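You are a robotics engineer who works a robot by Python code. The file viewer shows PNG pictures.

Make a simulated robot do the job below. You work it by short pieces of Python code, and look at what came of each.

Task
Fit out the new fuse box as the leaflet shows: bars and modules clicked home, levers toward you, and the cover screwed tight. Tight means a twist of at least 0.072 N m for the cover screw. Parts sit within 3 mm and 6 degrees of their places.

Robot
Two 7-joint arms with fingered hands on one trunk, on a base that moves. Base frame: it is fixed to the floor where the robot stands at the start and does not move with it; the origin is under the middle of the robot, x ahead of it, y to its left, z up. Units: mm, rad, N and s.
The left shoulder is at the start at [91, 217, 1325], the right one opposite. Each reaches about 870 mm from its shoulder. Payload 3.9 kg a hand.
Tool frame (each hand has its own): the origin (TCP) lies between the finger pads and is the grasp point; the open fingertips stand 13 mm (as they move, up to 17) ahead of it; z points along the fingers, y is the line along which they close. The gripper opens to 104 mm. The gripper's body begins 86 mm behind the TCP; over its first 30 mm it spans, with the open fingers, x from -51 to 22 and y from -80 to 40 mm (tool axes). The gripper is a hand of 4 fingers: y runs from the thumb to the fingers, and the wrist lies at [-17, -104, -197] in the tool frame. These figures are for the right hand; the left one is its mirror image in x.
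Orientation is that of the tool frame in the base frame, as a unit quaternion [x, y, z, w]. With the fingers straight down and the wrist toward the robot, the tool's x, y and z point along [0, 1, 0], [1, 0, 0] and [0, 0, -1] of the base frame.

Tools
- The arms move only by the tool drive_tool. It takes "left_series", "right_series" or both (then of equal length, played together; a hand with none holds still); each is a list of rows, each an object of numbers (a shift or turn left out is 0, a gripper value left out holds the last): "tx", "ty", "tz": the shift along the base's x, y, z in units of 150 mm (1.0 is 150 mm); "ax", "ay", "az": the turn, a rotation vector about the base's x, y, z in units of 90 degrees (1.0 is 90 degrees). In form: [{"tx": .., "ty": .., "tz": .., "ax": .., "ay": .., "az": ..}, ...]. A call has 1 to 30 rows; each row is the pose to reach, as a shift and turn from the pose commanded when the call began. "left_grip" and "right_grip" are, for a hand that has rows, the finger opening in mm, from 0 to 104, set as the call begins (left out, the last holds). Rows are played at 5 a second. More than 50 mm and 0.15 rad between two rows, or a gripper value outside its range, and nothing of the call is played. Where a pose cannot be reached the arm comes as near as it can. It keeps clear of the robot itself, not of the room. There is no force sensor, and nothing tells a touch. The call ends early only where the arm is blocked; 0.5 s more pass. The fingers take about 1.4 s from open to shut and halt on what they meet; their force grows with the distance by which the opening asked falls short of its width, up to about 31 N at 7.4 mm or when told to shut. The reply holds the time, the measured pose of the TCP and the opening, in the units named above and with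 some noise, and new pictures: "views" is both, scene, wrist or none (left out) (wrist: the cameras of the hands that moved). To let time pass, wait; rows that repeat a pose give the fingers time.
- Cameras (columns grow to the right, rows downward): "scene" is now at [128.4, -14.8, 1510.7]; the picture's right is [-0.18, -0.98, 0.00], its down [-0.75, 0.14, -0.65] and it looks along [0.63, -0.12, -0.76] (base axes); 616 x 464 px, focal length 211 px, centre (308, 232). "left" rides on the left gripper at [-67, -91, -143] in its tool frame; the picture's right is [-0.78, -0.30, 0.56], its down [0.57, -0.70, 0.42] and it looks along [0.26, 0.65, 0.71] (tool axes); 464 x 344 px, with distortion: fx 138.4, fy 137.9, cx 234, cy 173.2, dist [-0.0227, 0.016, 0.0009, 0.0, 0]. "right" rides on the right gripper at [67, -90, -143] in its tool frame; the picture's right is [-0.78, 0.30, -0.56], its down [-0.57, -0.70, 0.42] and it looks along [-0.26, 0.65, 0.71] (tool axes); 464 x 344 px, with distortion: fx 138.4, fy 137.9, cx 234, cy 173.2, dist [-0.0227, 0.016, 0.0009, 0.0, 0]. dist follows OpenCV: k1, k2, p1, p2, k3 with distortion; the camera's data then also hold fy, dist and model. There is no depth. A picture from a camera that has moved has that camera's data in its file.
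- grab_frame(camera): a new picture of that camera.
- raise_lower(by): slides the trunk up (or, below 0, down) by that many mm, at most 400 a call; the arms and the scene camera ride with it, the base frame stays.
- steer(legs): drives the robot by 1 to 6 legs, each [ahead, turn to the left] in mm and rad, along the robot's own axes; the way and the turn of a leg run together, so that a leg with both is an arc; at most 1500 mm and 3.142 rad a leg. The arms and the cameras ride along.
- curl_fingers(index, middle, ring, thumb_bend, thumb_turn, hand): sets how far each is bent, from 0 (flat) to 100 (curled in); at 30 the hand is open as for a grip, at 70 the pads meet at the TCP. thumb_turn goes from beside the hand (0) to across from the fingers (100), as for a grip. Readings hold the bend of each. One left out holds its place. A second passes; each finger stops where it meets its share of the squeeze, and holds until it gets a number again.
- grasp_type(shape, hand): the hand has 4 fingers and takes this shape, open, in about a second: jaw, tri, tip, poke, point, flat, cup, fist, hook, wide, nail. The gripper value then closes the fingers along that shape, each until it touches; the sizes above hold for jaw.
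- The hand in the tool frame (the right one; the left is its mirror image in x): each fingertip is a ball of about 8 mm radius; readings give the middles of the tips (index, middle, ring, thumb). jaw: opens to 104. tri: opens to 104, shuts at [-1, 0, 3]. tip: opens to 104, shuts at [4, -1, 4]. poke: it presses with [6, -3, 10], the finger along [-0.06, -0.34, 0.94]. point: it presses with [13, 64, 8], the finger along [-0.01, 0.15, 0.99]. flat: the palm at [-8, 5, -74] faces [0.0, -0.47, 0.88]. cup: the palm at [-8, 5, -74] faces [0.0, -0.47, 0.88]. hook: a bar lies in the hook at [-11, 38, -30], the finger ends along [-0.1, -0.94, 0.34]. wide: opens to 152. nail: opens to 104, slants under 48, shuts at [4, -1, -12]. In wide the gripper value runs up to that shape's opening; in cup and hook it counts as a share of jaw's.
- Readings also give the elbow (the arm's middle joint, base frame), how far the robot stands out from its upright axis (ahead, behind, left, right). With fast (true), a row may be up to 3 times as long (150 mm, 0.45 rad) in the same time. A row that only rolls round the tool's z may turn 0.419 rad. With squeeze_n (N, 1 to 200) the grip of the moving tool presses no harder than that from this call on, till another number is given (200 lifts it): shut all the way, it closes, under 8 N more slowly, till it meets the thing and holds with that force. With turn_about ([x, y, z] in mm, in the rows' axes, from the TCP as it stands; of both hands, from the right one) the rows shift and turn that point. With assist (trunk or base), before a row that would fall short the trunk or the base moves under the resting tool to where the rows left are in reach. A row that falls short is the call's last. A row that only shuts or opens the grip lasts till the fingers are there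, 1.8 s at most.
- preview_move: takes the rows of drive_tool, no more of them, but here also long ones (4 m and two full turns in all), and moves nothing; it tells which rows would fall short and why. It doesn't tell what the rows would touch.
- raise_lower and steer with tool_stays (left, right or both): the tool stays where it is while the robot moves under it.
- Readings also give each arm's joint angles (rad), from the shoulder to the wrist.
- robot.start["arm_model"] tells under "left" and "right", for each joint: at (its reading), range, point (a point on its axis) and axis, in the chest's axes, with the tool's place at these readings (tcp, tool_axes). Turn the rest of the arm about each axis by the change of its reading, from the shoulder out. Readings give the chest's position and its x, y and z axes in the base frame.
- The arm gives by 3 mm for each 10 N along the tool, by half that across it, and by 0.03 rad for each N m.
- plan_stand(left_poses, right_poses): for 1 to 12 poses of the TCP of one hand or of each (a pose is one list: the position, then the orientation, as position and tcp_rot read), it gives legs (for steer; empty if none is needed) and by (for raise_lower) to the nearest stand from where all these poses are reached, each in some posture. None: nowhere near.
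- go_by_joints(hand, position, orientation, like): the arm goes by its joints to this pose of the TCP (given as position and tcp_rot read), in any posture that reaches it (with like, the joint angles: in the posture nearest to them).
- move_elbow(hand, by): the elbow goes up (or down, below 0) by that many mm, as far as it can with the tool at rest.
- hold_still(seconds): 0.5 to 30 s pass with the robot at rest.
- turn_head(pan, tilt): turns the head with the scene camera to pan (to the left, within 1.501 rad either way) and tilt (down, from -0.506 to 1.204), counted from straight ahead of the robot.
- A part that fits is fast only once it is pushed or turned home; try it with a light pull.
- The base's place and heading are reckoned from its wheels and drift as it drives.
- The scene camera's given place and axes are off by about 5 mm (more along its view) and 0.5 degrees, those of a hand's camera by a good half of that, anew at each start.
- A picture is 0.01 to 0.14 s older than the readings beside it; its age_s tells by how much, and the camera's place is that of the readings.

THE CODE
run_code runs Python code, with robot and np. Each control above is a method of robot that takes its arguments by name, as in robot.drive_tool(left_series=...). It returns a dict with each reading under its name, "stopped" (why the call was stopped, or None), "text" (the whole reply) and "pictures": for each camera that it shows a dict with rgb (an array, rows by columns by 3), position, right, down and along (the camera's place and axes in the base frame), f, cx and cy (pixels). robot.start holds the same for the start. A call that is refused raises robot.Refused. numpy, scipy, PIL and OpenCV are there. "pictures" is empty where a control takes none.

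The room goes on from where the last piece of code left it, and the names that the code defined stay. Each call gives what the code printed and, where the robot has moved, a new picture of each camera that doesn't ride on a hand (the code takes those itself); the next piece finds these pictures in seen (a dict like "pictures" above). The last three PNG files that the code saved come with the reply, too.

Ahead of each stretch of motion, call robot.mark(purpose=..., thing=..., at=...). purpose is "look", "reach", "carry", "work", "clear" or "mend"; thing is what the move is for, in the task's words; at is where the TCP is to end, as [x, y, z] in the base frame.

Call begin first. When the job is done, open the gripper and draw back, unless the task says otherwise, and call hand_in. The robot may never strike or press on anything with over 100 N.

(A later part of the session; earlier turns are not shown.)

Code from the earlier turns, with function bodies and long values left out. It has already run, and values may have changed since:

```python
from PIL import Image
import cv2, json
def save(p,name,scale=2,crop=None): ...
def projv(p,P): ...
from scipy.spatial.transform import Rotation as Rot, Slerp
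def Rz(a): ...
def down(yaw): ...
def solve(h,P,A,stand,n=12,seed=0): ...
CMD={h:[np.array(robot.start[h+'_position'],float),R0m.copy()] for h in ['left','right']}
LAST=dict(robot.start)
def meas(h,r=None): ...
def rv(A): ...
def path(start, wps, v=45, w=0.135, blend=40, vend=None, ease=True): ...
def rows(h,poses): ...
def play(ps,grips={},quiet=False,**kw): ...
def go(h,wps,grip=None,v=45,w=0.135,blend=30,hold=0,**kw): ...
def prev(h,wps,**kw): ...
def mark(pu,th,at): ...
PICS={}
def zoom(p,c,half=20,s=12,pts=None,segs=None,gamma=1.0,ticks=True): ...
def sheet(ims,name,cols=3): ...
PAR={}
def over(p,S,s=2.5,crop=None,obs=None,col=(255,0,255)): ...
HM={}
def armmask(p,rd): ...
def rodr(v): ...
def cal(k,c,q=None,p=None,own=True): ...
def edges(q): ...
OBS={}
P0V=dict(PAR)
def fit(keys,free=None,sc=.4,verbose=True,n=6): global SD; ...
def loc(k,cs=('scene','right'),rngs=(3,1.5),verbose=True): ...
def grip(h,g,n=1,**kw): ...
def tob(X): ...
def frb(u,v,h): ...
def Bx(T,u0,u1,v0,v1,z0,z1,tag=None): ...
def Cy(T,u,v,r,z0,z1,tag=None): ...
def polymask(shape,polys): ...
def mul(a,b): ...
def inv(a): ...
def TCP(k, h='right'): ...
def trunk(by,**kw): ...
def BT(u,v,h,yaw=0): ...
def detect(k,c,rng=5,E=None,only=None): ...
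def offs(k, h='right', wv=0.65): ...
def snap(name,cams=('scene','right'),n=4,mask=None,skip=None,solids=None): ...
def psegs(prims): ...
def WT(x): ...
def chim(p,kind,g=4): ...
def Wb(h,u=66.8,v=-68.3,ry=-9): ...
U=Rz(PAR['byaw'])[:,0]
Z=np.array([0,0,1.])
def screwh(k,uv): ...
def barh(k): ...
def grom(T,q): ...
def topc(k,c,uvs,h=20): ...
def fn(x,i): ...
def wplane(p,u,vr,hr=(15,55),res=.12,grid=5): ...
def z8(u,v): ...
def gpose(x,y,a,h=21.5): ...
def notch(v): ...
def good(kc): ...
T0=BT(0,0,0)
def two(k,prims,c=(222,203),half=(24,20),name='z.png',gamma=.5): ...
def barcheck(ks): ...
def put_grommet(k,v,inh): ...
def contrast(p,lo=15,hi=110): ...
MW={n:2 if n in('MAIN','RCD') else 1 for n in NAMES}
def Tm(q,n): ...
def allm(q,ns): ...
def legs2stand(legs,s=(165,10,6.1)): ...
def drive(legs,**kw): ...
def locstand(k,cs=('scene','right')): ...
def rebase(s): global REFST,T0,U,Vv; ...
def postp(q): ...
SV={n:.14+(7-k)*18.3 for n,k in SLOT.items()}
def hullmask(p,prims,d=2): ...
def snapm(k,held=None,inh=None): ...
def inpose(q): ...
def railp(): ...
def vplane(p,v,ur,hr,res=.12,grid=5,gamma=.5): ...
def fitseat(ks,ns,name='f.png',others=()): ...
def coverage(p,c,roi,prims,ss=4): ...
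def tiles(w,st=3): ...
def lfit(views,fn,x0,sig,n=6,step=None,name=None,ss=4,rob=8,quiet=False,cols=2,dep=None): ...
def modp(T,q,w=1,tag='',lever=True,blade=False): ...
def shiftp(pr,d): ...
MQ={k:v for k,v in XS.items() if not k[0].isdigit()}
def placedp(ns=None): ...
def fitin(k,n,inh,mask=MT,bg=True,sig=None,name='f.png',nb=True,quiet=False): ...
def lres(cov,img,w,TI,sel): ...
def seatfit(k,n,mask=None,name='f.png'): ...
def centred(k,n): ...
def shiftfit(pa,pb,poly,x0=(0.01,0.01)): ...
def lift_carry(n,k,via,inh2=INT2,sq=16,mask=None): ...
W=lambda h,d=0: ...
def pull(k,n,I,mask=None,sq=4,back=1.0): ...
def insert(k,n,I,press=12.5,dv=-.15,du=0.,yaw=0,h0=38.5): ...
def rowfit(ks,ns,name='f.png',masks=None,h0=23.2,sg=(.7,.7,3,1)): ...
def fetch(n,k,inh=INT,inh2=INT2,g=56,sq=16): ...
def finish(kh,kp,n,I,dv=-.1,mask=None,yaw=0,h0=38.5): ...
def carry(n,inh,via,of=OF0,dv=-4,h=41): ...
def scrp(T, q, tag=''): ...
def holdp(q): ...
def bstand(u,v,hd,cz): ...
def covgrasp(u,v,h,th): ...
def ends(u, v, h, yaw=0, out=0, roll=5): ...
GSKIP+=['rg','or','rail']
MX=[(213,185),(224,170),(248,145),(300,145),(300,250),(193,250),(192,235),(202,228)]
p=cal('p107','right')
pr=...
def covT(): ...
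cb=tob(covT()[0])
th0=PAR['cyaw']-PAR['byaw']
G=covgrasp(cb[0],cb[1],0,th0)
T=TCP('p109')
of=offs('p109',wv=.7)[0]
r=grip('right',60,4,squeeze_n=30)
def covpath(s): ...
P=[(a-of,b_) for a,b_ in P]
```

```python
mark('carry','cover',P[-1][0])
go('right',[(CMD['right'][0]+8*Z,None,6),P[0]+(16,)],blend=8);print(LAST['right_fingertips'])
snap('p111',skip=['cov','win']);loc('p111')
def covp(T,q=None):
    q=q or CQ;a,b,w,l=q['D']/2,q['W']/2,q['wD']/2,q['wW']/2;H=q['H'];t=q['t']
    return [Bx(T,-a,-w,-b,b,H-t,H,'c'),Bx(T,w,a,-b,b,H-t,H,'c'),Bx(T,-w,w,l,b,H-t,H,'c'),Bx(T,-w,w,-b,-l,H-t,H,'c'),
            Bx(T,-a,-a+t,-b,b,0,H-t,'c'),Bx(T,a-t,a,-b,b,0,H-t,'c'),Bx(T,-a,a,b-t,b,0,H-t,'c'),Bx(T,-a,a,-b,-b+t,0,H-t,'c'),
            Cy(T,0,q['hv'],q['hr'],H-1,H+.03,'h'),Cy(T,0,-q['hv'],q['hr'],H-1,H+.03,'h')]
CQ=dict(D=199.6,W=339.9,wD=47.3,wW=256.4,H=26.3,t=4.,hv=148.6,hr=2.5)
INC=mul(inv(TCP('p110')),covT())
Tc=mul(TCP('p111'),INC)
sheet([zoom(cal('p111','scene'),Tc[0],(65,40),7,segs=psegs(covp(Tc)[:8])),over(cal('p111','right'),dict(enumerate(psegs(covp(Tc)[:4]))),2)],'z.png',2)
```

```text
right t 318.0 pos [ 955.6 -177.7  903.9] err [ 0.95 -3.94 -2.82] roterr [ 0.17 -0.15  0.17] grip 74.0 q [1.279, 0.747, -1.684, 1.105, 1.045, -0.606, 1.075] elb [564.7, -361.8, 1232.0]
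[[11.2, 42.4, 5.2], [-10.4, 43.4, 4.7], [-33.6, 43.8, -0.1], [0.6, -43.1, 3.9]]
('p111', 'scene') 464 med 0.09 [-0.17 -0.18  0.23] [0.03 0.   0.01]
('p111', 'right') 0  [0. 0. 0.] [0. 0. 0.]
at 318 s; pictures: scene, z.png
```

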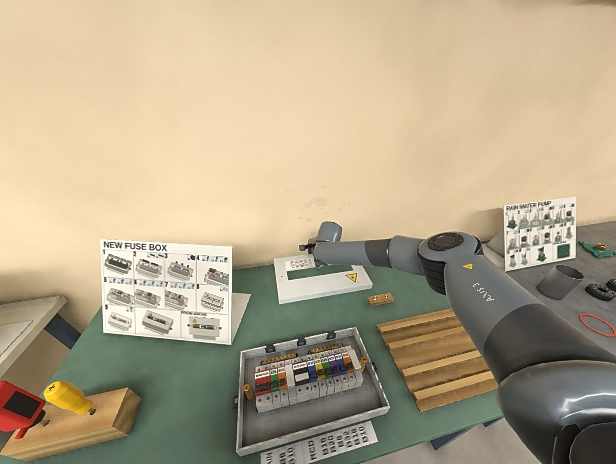

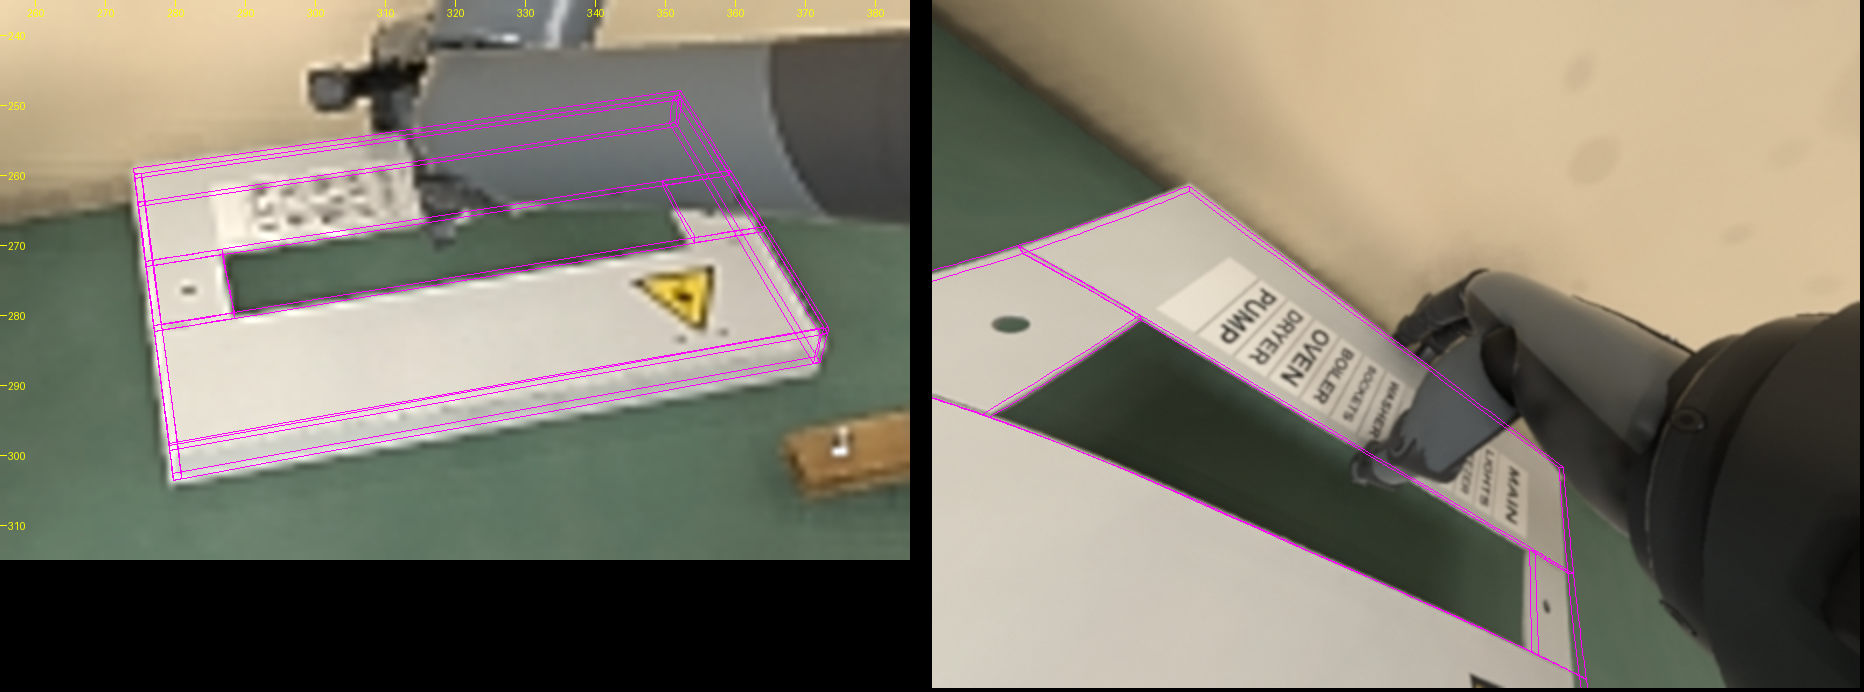

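```python
P[-1]=(covgrasp(245,-80,18,180)[0]-of,P[-1][1],15)
r=go('right',P[1:],blend=16,w=.125);print(LAST['right_fingertips'])
snap('p112',skip=['cov','win']);loc('p112')
def fitcov(ks,T0_,sig=(3,3,3,2,2,2),name='f.png',extra=None,masks=None,free=None,n=6,bgp=None):
    # T0_: pose guess of the cover; ks: (picture, camera)
    x0=dict(u=0.,v=0.,h=0.,rx=0.,ry=0.,rz=0.,**CQ);sg=dict(zip(['u','v','h','rx','ry','rz'],sig));sg.update(free or {})
    Tq=lambda q:(T0_[0]+T0[1]@[q['u'],q['v'],q['h']],T0[1]@rodr([q['rx'],q['ry'],q['rz']])@T0[1].T@T0_[1])
    views=[]
    for i,(k,c) in enumerate(ks):
        p=cal(k,c);hm=polymask(p['rgb'].shape,masks[i]) if masks and masks[i] else (HM[c] if c!='scene' else armmask(PICS[k][c],PICS[k]['read']))
        e=np.zeros(p['rgb'].shape[:2],np.uint8)
        for a,b in psegs(covp(T0_)[:8])+[(c_-3*U,c_+3*U) for _,c_,_,_,_ in covp(T0_)[8:]]:
            X=np.linspace(a,b,25);ok=(X-p['position'])@p['along']>.4*np.linalg.norm(X-p['position'],axis=1)
            if ok.sum()>1: cv2.polylines(e,[np.round(projv(p,X[ok])).astype(np.int32)],False,1,13 if c!='scene' else 7)
        m=np.maximum(hm,1-e);ys,xs=np.nonzero(m==0)
        views.append((p,c,m,[xs.min(),ys.min(),xs.max()+1,ys.max()+1]))
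    q=lfit(views,lambda q,i:covp(Tq(q),q)+(bgp or []),x0,sg,n=n,name=name,ss=2,step=dict(rx=.25,ry=.25,rz=.25,u=.6,v=.6,h=.6),cols=1,rob=12)
    T=Tq(q);Rr=T0[1].T@T[1];Rr=Rr@Rz(0 if Rr[0,0]>0 else 180);print('cover',tob(T[0]),np.degrees(rv(Rr)));return T,q
Tc=mul(TCP('p112'),INC);print(tob(Tc[0]))
sheet([zoom(cal('p112','scene'),Tc[0],(65,40),7,segs=psegs(covp(Tc)[:8])),over(cal('p112','right'),dict(enumerate(psegs(covp(Tc)[:4]))),2)],'z.png',2)
```

```text
right t 324.6 pos [ 740.5 -172.3  882.2] err [-0.41 -4.88 -2.52] roterr [0.06 0.41 0.63] grip 74.0 q [1.239, 0.59, -1.419, 1.04, 1.92, -1.761, -2.447] elb [569.2, -321.1, 1211.1]
[[11.2, 42.4, 5.2], [-11.5, 43.0, 3.8], [-32.9, 42.9, 1.1], [0.6, -43.1, 3.9]]
('p112', 'scene') 466 med 0.09 [-0.11 -0.11  0.1 ] [ 0.04 -0.   -0.  ]
('p112', 'right') 34 med 0.07 [ 0.13 -0.1  -0.05] [0.01 0.01 0.02]
[245.23 -79.23  18.11]
at 325 s; pictures: scene, z.png
```

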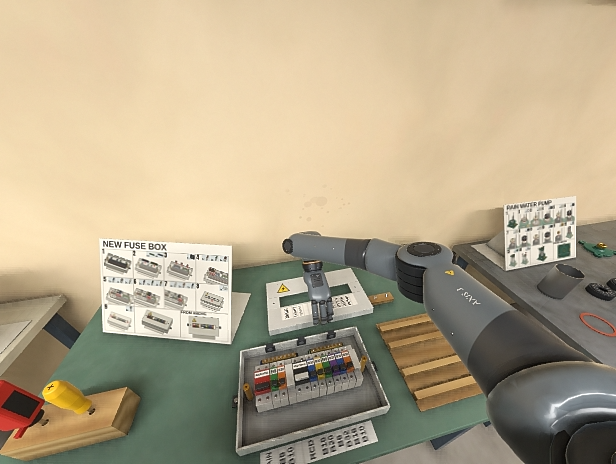

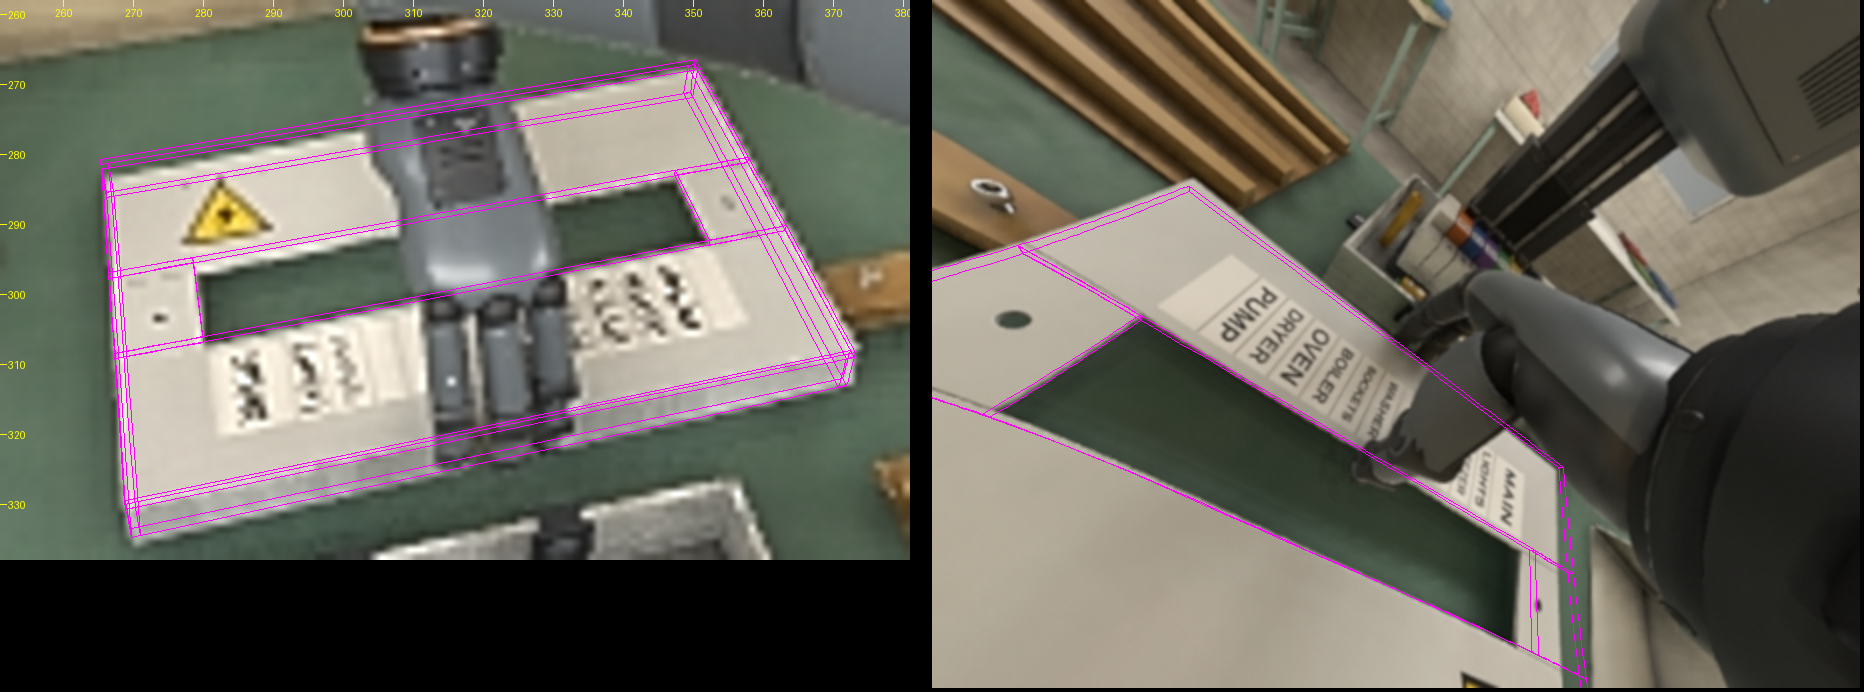

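```python
c=CMD['right'][0].copy()
go('right',[(c-12*Z,None,6),(c-18.3*Z,None,3)],blend=6)
c=CMD['right'][0].copy();mark('clear','cover',c+140*Z)
r=play({'right':[tuple(CMD['right'])]*2+path(CMD['right'],[(c+22*Z,None,10)],blend=8)},{'right':87})
trunk(118)
snap('p113',skip=['cov','win']);loc('p113')
TC1,q=fitcov([('p113','scene'),('p113','right')],BT(245,-79,0,180),sig=(3,3,.1,.05,.05,2),free=dict(wW=1,wD=1,W=1,D=1,hv=1,hr=.5,t=.5))
```

```text
right t 326.1 pos [ 741.2 -172.2  865.4] err [ 0.29 -4.78 -1.02] roterr [ 0.37 -0.79  0.47] grip 73.9 q [1.216, 0.572, -1.422, 1.021, 1.892, -1.726, -2.463] elb [565.3, -318.1, 1200.6]
right t 328.3 pos [ 740.1 -171.4  887.7] err [-0.81 -3.98 -0.72] roterr [0.39 0.27 0.55] grip 88.8 q [1.234, 0.602, -1.398, 1.059, 1.913, -1.766, -2.438] elb [567.7, -325.2, 1212.2]
left t 330.4 pos [ 524.4  443.3 1310.9] err [-0.29 -2.31 -2.  ] roterr [0.01 0.16 0.2 ] grip 103.9 q [-0.374, 1.29, 0.859, 2.128, 1.59, -1.468, 0.031] elb [119.9, 422.4, 1329.5]
right t 330.4 pos [ 740.  -171.1 1004.5] err [-0.91 -3.68 -1.92] roterr [0.39 0.27 0.39] grip 88.8 q [1.244, 0.6, -1.422, 1.054, 1.93, -1.754, -2.445] elb [570.4, -322.5, 1329.9]
[167.9, -82.6, 1383.6]
('p113', 'scene') 412 med 0.10 [-0.26  0.1   0.39] [ 0.06 -0.01 -0.01]
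('p113', 'right') 148 med 0.13 [-0.61  0.67 -0.65] [-0.07  0.02 -0.02]
u=1.82(0.03), v=0.16(0.03), h=-0.77(0.04), rx=-0.06(0.02), ry=0.02(0.03), rz=-0.00(0.01), wW=256.47(0.11), wD=46.97(0.05), W=341.70(0.06), D=200.59(0.05), hv=148.46(0.09), hr=3.07(0.09), t=4.10(0.10) rms [12.0, 3.2] last 0.1
cover [246.82 -78.84  -0.77] [-0.06  0.02 -0.  ]
at 330 s; pictures: scene, f.png
```

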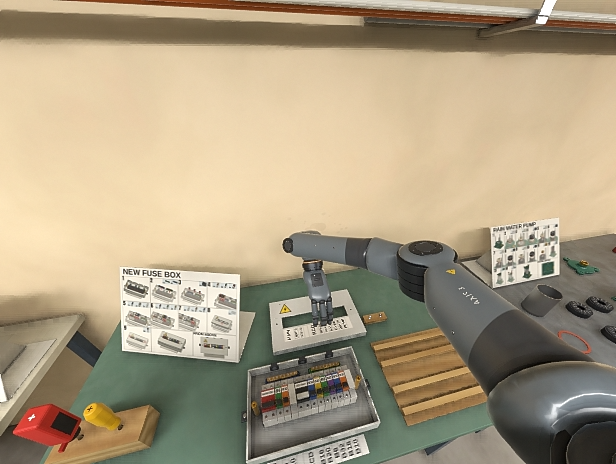

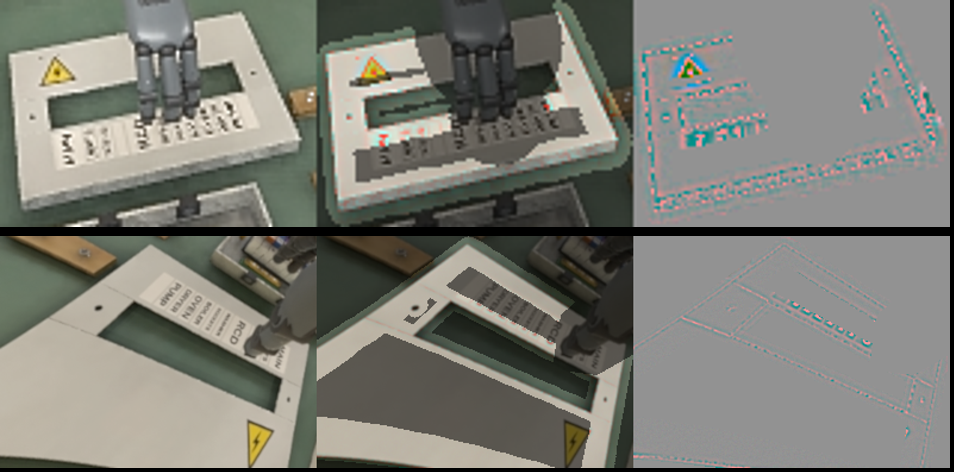

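```python
cu,cv=246.8,-78.8
OFH={'right':np.array([-.6,-3.8,-2.]),'left':np.array([-.3,-2.3,-2.])}
E=ends(cu,cv,0,out=7);Eh={h:(E[h][0]-OFH[h]+34*Z,E[h][1]) for h in E}
b=tob(CMD['right'][0]);e=tob(Eh['right'][0])
wr=[(frb(*(b+(e+[0,0,35]-b)*s)),down(PAR['byaw']+180-187.4*s)) for s in(.2,.4,.6,.8)]+[(Eh['right'][0]+22*Z,Eh['right'][1]),Eh['right']+(15,)]
pr_=path(CMD['right'],wr,w=.14,blend=20)
wl=[(frb(110,125,215),Eh['left'][1],30),(Eh['left'][0]+45*Z-20*U,Eh['left'][1],30),Eh['left']+(15,)]
pl_=path(CMD['left'],wl,blend=30);print(len(pr_),len(pl_))
if len(pl_)<len(pr_): pl_=[tuple(CMD['left'])]*(len(pr_)-len(pl_))+pl_
n=max(len(pl_),len(pr_));pr_+=[pr_[-1]]*(n-len(pr_));ix=np.round(np.linspace(0,n-1,min(n,30))).astype(int)
r=robot.preview_move(left_series=rows('left',[pl_[i] for i in ix]),right_series=rows('right',[pr_[i] for i in ix]));print(r['text'])
```

```text
27 28
right hand would fall short: row 24 (row 24: the arm is stretched; short by 10.0 mm and 4.992 rad; another posture of the arm reaches the last pose; with assist the robot looks for a place from which the rows are in reach)
left fingertips at the last pose, as now bent (base frame): [[867.0, 36.0, 888.0], [862.0, 58.0, 885.0], [857.0, 82.0, 887.0], [749.0, 19.0, 891.0]]
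right fingertips at the last pose, as now bent (base frame): [[901.0, -335.0, 887.0], [901.0, -357.0, 885.0], [900.0, -380.0, 886.0], [798.0, -345.0, 888.0]]
at 330 s; pictures: scene
```

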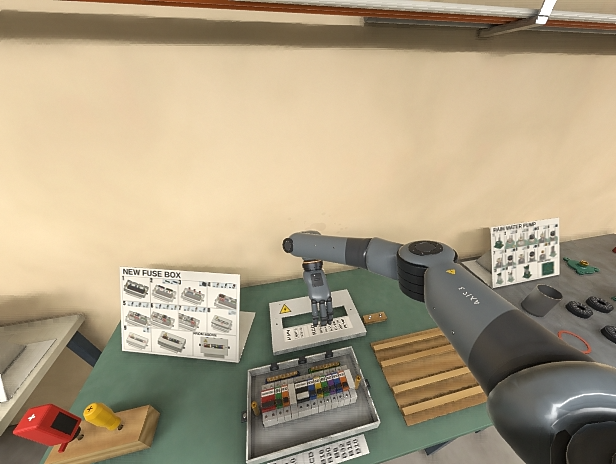

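```python
def tryp(h,p):
    ix=np.round(np.linspace(0,len(p)-1,min(len(p),30))).astype(int)
    r=robot.preview_move(**{h+'_series':rows(h,[p[i] for i in ix])});print(len(p),r['text'].split('\n')[0]);return r
print(b,e)
for name,f in dict(a=lambda s:b+(e+[0,0,35]-b)*s**2,b=lambda s:b+(e+[0,0,35]-b)*s+np.array([-60,0,0])*np.sin(np.pi*s),c=lambda s:b+(e+[0,0,35]-b)*s*[1,1,s**2]+np.array([-30,30,0])*np.sin(np.pi*s)).items():
    wr=[(frb(*f(s)),down(PAR['byaw']+180-187.4*s)) for s in(.2,.4,.6,.8)]+[(Eh['right'][0]+22*Z,Eh['right'][1]),Eh['right']+(15,)]
    print(name);r=tryp('right',path(CMD['right'],wr,w=.14,blend=20))
print({k:v for k,v in r.items() if k not in('text','pictures')})
st=(*LAST['chest position'][:2],8.5,LAST['chest position'][2])
for x in solve('right',*Eh['right'],st,n=14): print(round(x[0],2),x[1].round(2),x[2].round())
```

```text
[185.21 -80.64 166.74] [ 274.66 -265.97   52.74]
a
27 right hand would fall short: row 24 (row 24: the arm is stretched; short by 14.0 mm and 4.887 rad; another posture of the arm reaches the last pose; with assist the robot looks for a place from which the rows are in reach)
b
27 right hand would fall short: row 24 (row 24: the arm is stretched; short by 11.0 mm and 4.887 rad; another posture of the arm reaches the last pose; with assist the robot looks for a place from which the rows are in reach)
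c
27 right hand would fall short: row 24 (row 24: the arm is stretched; short by 13.0 mm and 4.887 rad; another posture of the arm reaches the last pose; with assist the robot looks for a place from which the rows are in reach)
{'stopped': None, 'right hand would fall short': 'row 24 (row 24: the arm is stretched; short by 13.0 mm and 4.887 rad; another posture of the arm reaches the last pose; with assist the robot looks for a place from which the rows are in reach)', 'right fingertips at the last pose, as now bent (base frame)': [[901.0, -335.0, 887.0], [901.0, -357.0, 885.0], [900.0, -380.0, 886.0], [798.0, -345.0, 888.0]]}
1.23 [ 0.41  0.83 -0.75  1.29  0.56 -0.65  0.82] [ 429. -461. 1204.]
0.93 [ 0.3   0.53 -0.31  1.25  0.42 -0.81  0.45] [ 405. -406. 1151.]
0.91 [ 0.3   0.51 -0.28  1.25  0.4  -0.82  0.43] [ 404. -401. 1148.]
0.87 [ 0.29  0.47 -0.22  1.24  0.38 -0.83  0.38] [ 403. -392. 1143.]
0.83 [ 0.29  0.43 -0.18  1.24  0.36 -0.84  0.35] [ 402. -384. 1140.]
0.81 [ 0.29  0.4  -0.14  1.23  0.34 -0.85  0.31] [ 402. -378. 1137.]
0.68 [ 0.31  0.28  0.02  1.22  0.25 -0.89  0.18] [ 402. -347. 1129.]
0.63 [ 0.32  0.23  0.09  1.21  0.22 -0.91  0.12] [ 403. -334. 1127.]
0.38 [ 0.44 -0.02  0.48  1.17  0.   -0.94 -0.17] [ 420. -266. 1133.]
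0.35 [ 0.47 -0.05  0.55  1.17 -0.03 -0.94 -0.22] [ 424. -257. 1136.]
0.33 [ 0.49 -0.07  0.58  1.17 -0.05 -0.94 -0.24] [ 426. -252. 1138.]
0.29 [ 0.53 -0.11  0.67  1.16 -0.09 -0.94 -0.3 ] [ 432. -240. 1144.]
0.01 [ 0.35  0.18  0.52  1.11 -2.85  0.91  2.77] [ 407. -330. 1128.]
at 330 s; pictures: scene
```

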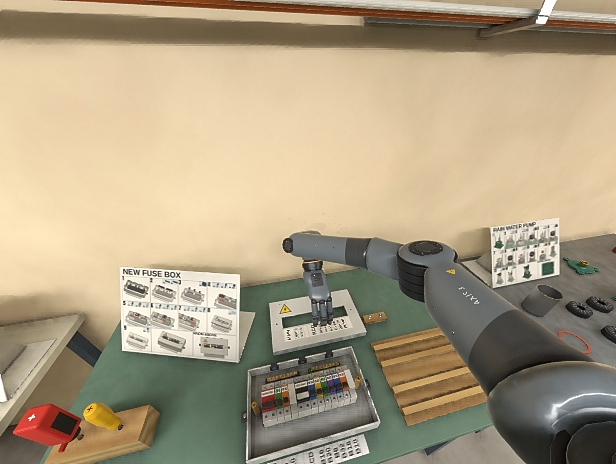

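```python
def rows(h,ps):
    P0,A0=CMD[h];o=[];last=np.zeros(3)
    for P,A in ps:
        d=(P-P0)/150;r=rv(A@A0.T);a=np.linalg.norm(r)
        if a>1e-6: r=min([r*(1+k*2*np.pi/a) for k in(-1,0,1)],key=lambda x:np.linalg.norm(x-last))
        last=r;r=r/(np.pi/2);o.append(dict(zip(['tx','ty','tz','ax','ay','az'],map(float,np.r_[d,r]))))
    return o
r=robot.preview_move(left_series=rows('left',pl_),right_series=rows('right',pr_));print(r['text'])
if 'fall short' not in r['text']:
    mark('reach','cover',E['right'][0])
    r=play({'right':pr_,'left':pl_},{'right':64,'left':64})
    print(r['right_fingertips'],r['left_fingertips'])
    snap('p114',cams=('scene','right','left'))
    sheet([Image.fromarray(PICS['p114'][c_]['rgb']).resize((928,688),Image.LANCZOS) for c_ in('left','right')],'z.png',2)
```

```text
every row is in reach
left fingertips at the last pose, as now bent (base frame): [[867.0, 36.0, 888.0], [862.0, 58.0, 885.0], [857.0, 82.0, 887.0], [749.0, 19.0, 891.0]]
right fingertips at the last pose, as now bent (base frame): [[901.0, -335.0, 887.0], [901.0, -357.0, 885.0], [900.0, -380.0, 886.0], [798.0, -345.0, 888.0]]
right t 337.6 pos [ 849.8 -345.7  890.5] err [-0.72 -4.12 -1.93] roterr [-0.1  -0.14  0.57] grip 63.0 q [0.447, 0.878, -0.852, 1.276, 0.585, -0.59, 0.873] elb [434.9, -469.1, 1220.2]
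left t 337.6 pos [805.7  34.2 889.5] err [-1.82 -2.08 -2.93] roterr [ 0.03  0.21 -0.  ] grip 63.1 q [0.632, 0.19, -0.922, 1.042, 0.082, -0.913, 1.178] elb [393.5, 191.8, 1161.9]
[[9.8, 40.0, 3.7], [-11.2, 39.6, 4.1], [-32.0, 39.7, 1.3], [0.0, -41.6, 3.4]] [[-10.3, 40.0, 3.4], [10.8, 40.1, 3.9], [32.4, 40.7, 0.2], [0.5, -41.0, 3.2]]
at 338 s; pictures: scene, z.png
```

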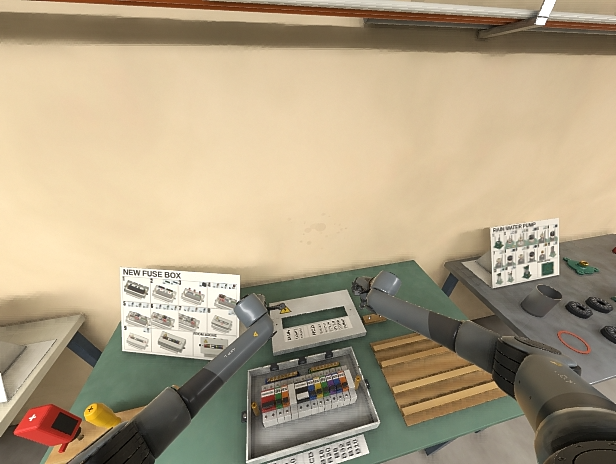

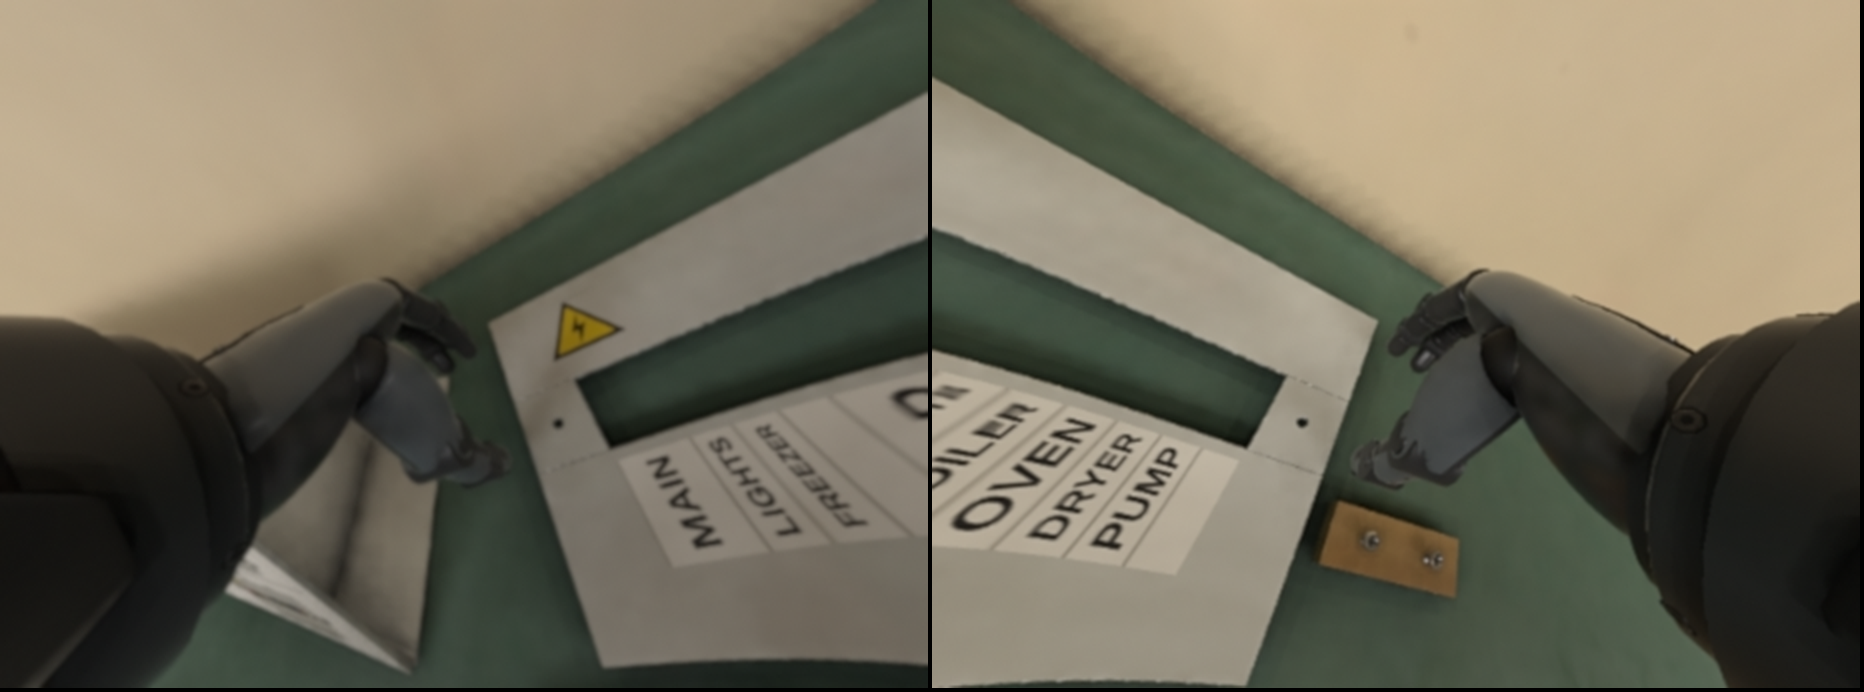

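```python
COV0={k:PAR[k] for k in('cx','cy','cyaw')}
for kk in PICS:
    if kk not in('p113','p114') and 'skip' in PICS[kk] or kk not in('p113','p114'): PICS[kk]['skip']=list(PICS[kk].get('skip',[]))+['cov','win']
for kc in list(OBS):
    OBS[kc]={e:v for e,v in OBS[kc].items() if not e.startswith(('cov','win'))}
x=frb(cu,cv,0);PAR.update(cx=x[0],cy=x[1],cyaw=PAR['byaw']);P0V.update(cx=x[0],cy=x[1],cyaw=PAR['byaw'])
PICS['p113']['skip']=list(GSKIP);PICS['p114']['skip']=list(GSKIP)+['leaf'] 
ks=[('p113','scene'),('p113','right'),('p114','scene'),('p114','right'),('p114','left')]
for rng,sc in((4,1.5),(2,.5),(1.5,.4)):
    for kc in ks:OBS[kc]=detect(*kc,rng)
    fit(ks,free=lambda n:n in('cx','cy','cyaw') or n.startswith(('p113','p114')),sc=sc,n=3)
print(tob(covT()[0]),PAR['cyaw']-PAR['byaw']);print({n:round(float(PAR[n]),2) for n in PAR if n.startswith(('p114','left'))})
for h in('right','left'):
    T=TCP('p114',h);M=meas(h);print(h,offs('p114',h,1)[0]@T0[1],offs('p114',h,0)[0]@T0[1],[tob(T[0]+T[1]@f)-tob(covT()[0]) for f in np.array(LAST[h+'_fingertips'])[[0,3]]])
Ed={e[0]:(e[1],e[2]) for e in edges(PAR) if e[0][:3] in('cov','win','tab','lea')}
sheet([over(cal('p114',c_),Ed,2) for c_ in('left','right')],'z.png',2)
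```

```text
{'p113s': (545, 0.1), 'p113r': (499, 0.16), 'p114s': (411, 0.09), 'p114r': (574, 0.11), 'p114l': (513, 0.16)}
{'p113s': (542, 0.1), 'p113r': (496, 0.16), 'p114s': (405, 0.09), 'p114r': (532, 0.1), 'p114l': (607, 0.14)}
{'p113s': (538, 0.1), 'p113r': (495, 0.16), 'p114s': (399, 0.08), 'p114r': (531, 0.1), 'p114l': (605, 0.14)}
[246.07 -78.67   0.  ] 0.04417616391483481
{'left_t0': -1.58, 'left_r0': -0.02, 'left_t1': 3.67, 'left_r1': 0.09, 'left_t2': -2.23, 'left_r2': -0.23, 'left_f': 0.0, 'left_k': -0.0, 'p114scene_t0': 0.11, 'p114scene_r0': 0.05, 'p114scene_t1': 0.11, 'p114scene_r1': -0.02, 'p114scene_t2': 0.87, 'p114scene_r2': 0.01, 'p114right_t0': -0.78, 'p114right_r0': 0.0, 'p114right_t1': 0.3, 'p114right_r1': 0.0, 'p114right_t2': 0.59, 'p114right_r2': 0.0, 'p114left_t0': 0.36, 'p114left_r0': 0.09, 'p114left_t1': -1.7, 'p114left_r1': -0.07, 'p114left_t2': 0.83, 'p114left_r2': -0.13}
right [-1.78 -4.1  -2.79] [-1.18 -4.01 -1.93] [array([  67.7 , -186.15,   46.77]), array([ -14.48, -186.17,   46.91])]
left [ 0.24 -2.74 -1.98] [-2.04 -1.87 -2.93] [array([ 69.36, 184.98,  47.76]), array([-12.35, 185.16,  48.05])]
at 338 s; pictures: z.png
```

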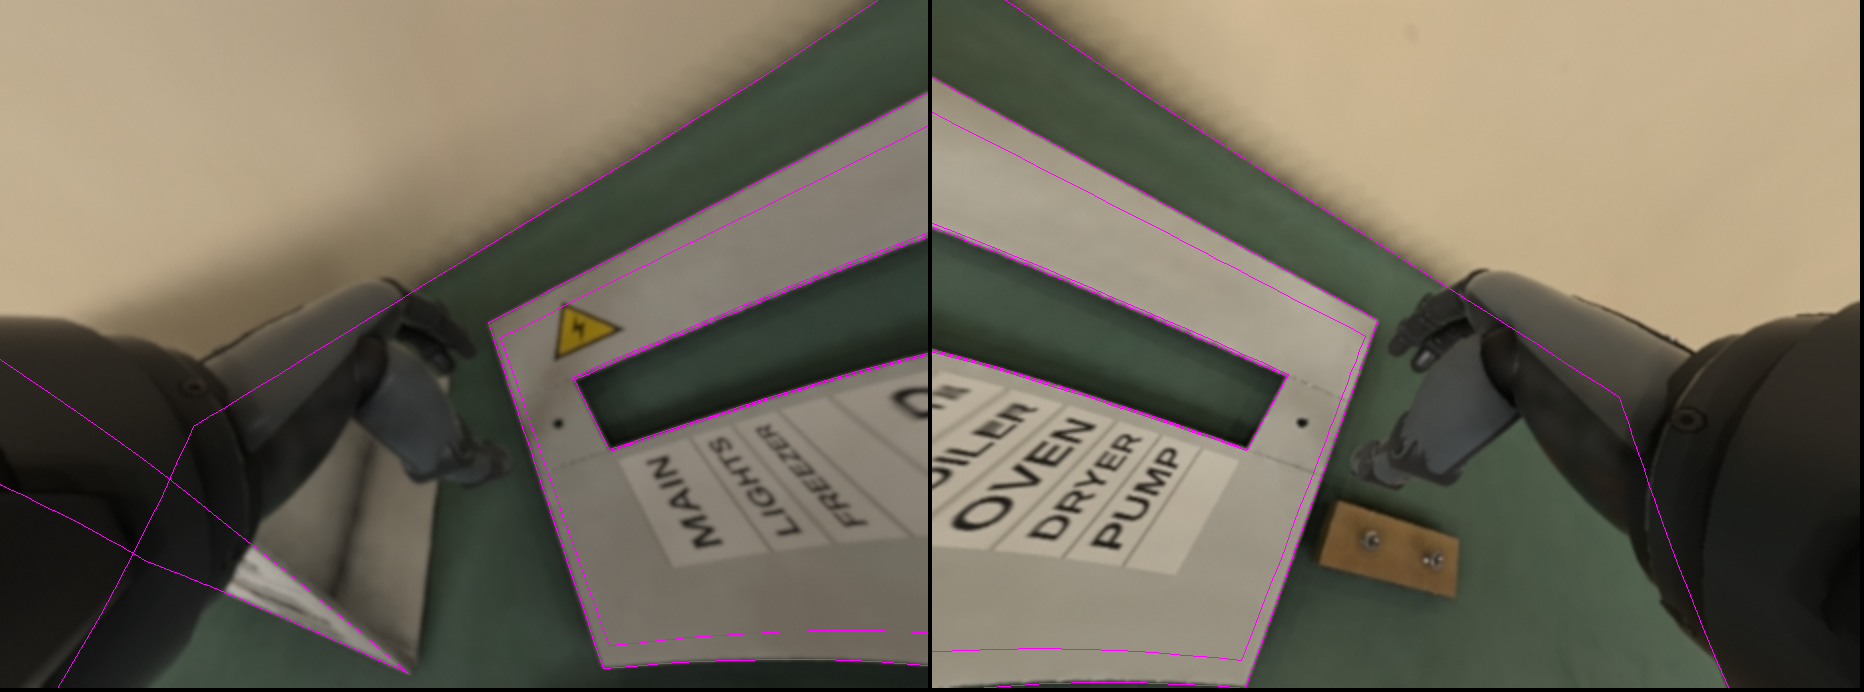

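```python
cu,cv=246.2,-78.7
OFH={h:offs('p114',h,.6)[0] for h in('left','right')}
def both(wps,blend=8,hold=0,grips={},**kw):
    # wps: list of (dict hand->pose, v)
    ps={h:path(CMD[h],[(E_[h][0]-OFH[h],E_[h][1],v) for E_,v in wps],blend=blend) for h in('left','right')}
    n=max(len(p) for p in ps.values())
    for h,p in ps.items():
        if len(p)<n:
            full=[tuple(CMD[h])]+p;s=np.linspace(0,len(p),n+1)[1:];o=[]
            for x in s:
                i=min(int(x),len(p)-1);f=x-i;o.append((full[i][0]*(1-f)+full[i+1][0]*f,Rot.from_rotvec(f*rv(full[i+1][1]@full[i][1].T)).as_matrix()@full[i][1]))
            ps[h]=o
        ps[h]+=[ps[h][-1]]*hold
    r=play(ps,grips,**kw)
    for h in ps: print(h,'dev',(meas(h)[0]-CMD[h][0]-OFH[h])@T0[1],np.array(r[h+'_fingertips'])[[0,3]].tolist())
    return r
both([(ends(cu,cv,0,out=5),12),(ends(cu,cv,0,out=-4.5),3)],blend=6,hold=1)
snap('p115',cams=('scene','right','left'),skip=['leaf']);loc('p115',('scene','right','left'))
for h in('right','left'):
    T=TCP('p115',h);print(h,(offs('p115',h,1)[0]-offs('p114',h,1)[0])@T0[1],[tob(T[0]+T[1]@f)-tob(covT()[0]) for f in np.array(LAST[h+'_fingertips'])[[0,3]]])
sheet([zoom(cal('p115','left'),(240,200),(70,60),6.5,gamma=.7),zoom(cal('p115','right'),(225,200),(70,60),6.5,gamma=.7)],'z.png',2)
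```

```text
left t 339.5 pos [808.1  23.6 856.5] err [-0.2  -1.44 -2.29] roterr [ 0.1   0.3  -0.01] grip 65.7 q [0.651, 0.112, -0.949, 0.864, 0.042, -0.808, 1.227] elb [398.3, 166.2, 1163.5]
right t 339.5 pos [ 849.4 -337.7  857.7] err [ 0.3  -7.99 -1.17] roterr [-0.42 -0.13  0.41] grip 62.9 q [0.452, 0.784, -0.862, 1.154, 0.529, -0.539, 0.878] elb [436.9, -443.8, 1199.9]
left dev [0.31 0.98 0.07] [[-10.3, 40.0, 3.4], [0.3, -40.8, 2.8]]
right dev [ 0.94 -3.91  1.27] [[9.8, 40.0, 3.7], [-0.2, -41.3, 2.9]]
('p115', 'scene') 431 med 0.09 [0.06 0.1  0.81] [ 0.05 -0.03 -0.  ]
('p115', 'right') 498 med 0.10 [-0.48  0.54  0.57] [0.   0.02 0.08]
('p115', 'left') 499 med 0.10 [-0.37 -0.84 -0.01] [ 0.13 -0.1  -0.11]
right [ 0.29 -3.15  0.98] [array([  67.93, -177.54,   14.12]), array([ -13.99, -177.48,   14.83])]
left [-0.45  1.74  0.66] [array([ 68.43, 175.53,  14.73]), array([-13.06, 175.44,  15.5 ])]
at 340 s; pictures: scene, z.png
```

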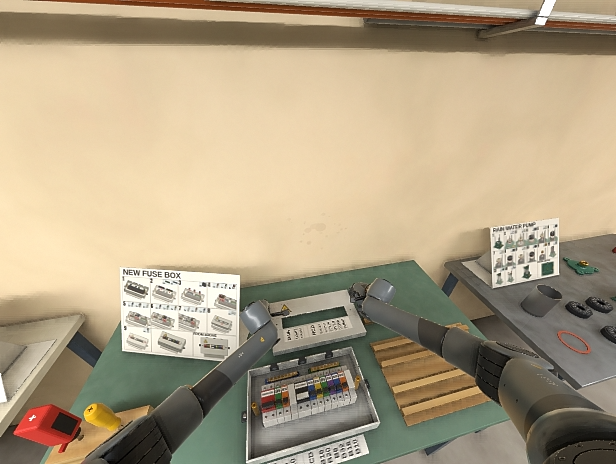

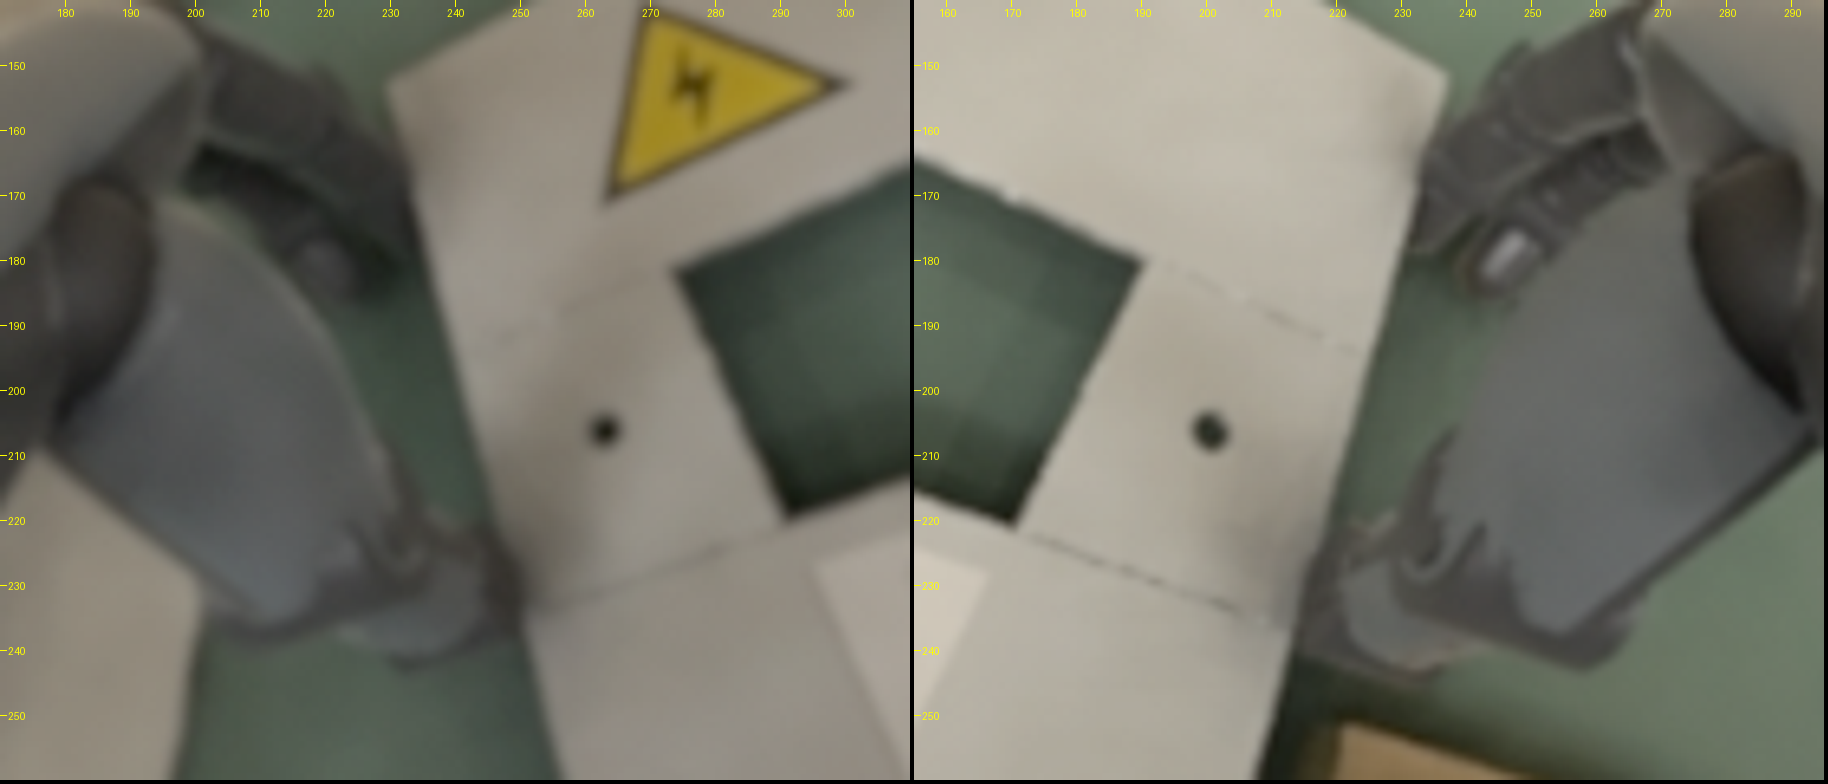

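```python
import inspect
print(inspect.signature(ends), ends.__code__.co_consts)
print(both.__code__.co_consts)
for k in LAST:
    if k not in('text','pictures','arm_model'): print(k,LAST[k])
for h in CMD: print(h,tob(CMD[h][0]),tob(meas(h)[0]))
sheet([Image.fromarray(PICS['p115'][c]['rgb']).resize((928,688)) for c in ('left','right','scene')],'a.png',cols=2)
```

```text
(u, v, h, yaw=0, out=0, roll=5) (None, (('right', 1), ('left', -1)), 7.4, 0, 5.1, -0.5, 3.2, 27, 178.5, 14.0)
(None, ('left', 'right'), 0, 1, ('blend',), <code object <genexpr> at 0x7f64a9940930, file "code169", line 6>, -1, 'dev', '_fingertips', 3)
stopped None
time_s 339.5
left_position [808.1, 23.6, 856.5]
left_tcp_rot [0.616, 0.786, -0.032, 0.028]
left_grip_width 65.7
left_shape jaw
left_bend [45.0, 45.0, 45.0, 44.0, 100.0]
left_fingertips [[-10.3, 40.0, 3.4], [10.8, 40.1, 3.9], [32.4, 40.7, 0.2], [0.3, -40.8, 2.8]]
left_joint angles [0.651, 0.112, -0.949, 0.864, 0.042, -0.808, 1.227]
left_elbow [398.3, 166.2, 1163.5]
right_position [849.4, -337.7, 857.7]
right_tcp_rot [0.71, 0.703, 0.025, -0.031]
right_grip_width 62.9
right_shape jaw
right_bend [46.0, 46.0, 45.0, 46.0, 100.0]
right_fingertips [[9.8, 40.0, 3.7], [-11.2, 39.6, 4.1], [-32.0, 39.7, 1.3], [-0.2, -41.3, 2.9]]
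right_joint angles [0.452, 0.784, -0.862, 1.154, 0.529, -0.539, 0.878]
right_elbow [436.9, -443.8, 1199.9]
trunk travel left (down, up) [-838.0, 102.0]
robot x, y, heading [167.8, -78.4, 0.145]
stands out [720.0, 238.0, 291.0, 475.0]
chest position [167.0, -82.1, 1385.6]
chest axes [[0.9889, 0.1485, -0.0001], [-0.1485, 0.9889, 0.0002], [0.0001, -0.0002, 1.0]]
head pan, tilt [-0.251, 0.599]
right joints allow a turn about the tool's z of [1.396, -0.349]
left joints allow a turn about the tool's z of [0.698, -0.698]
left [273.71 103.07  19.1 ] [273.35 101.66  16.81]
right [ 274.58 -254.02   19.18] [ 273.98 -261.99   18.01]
at 340 s; pictures: a.png
```

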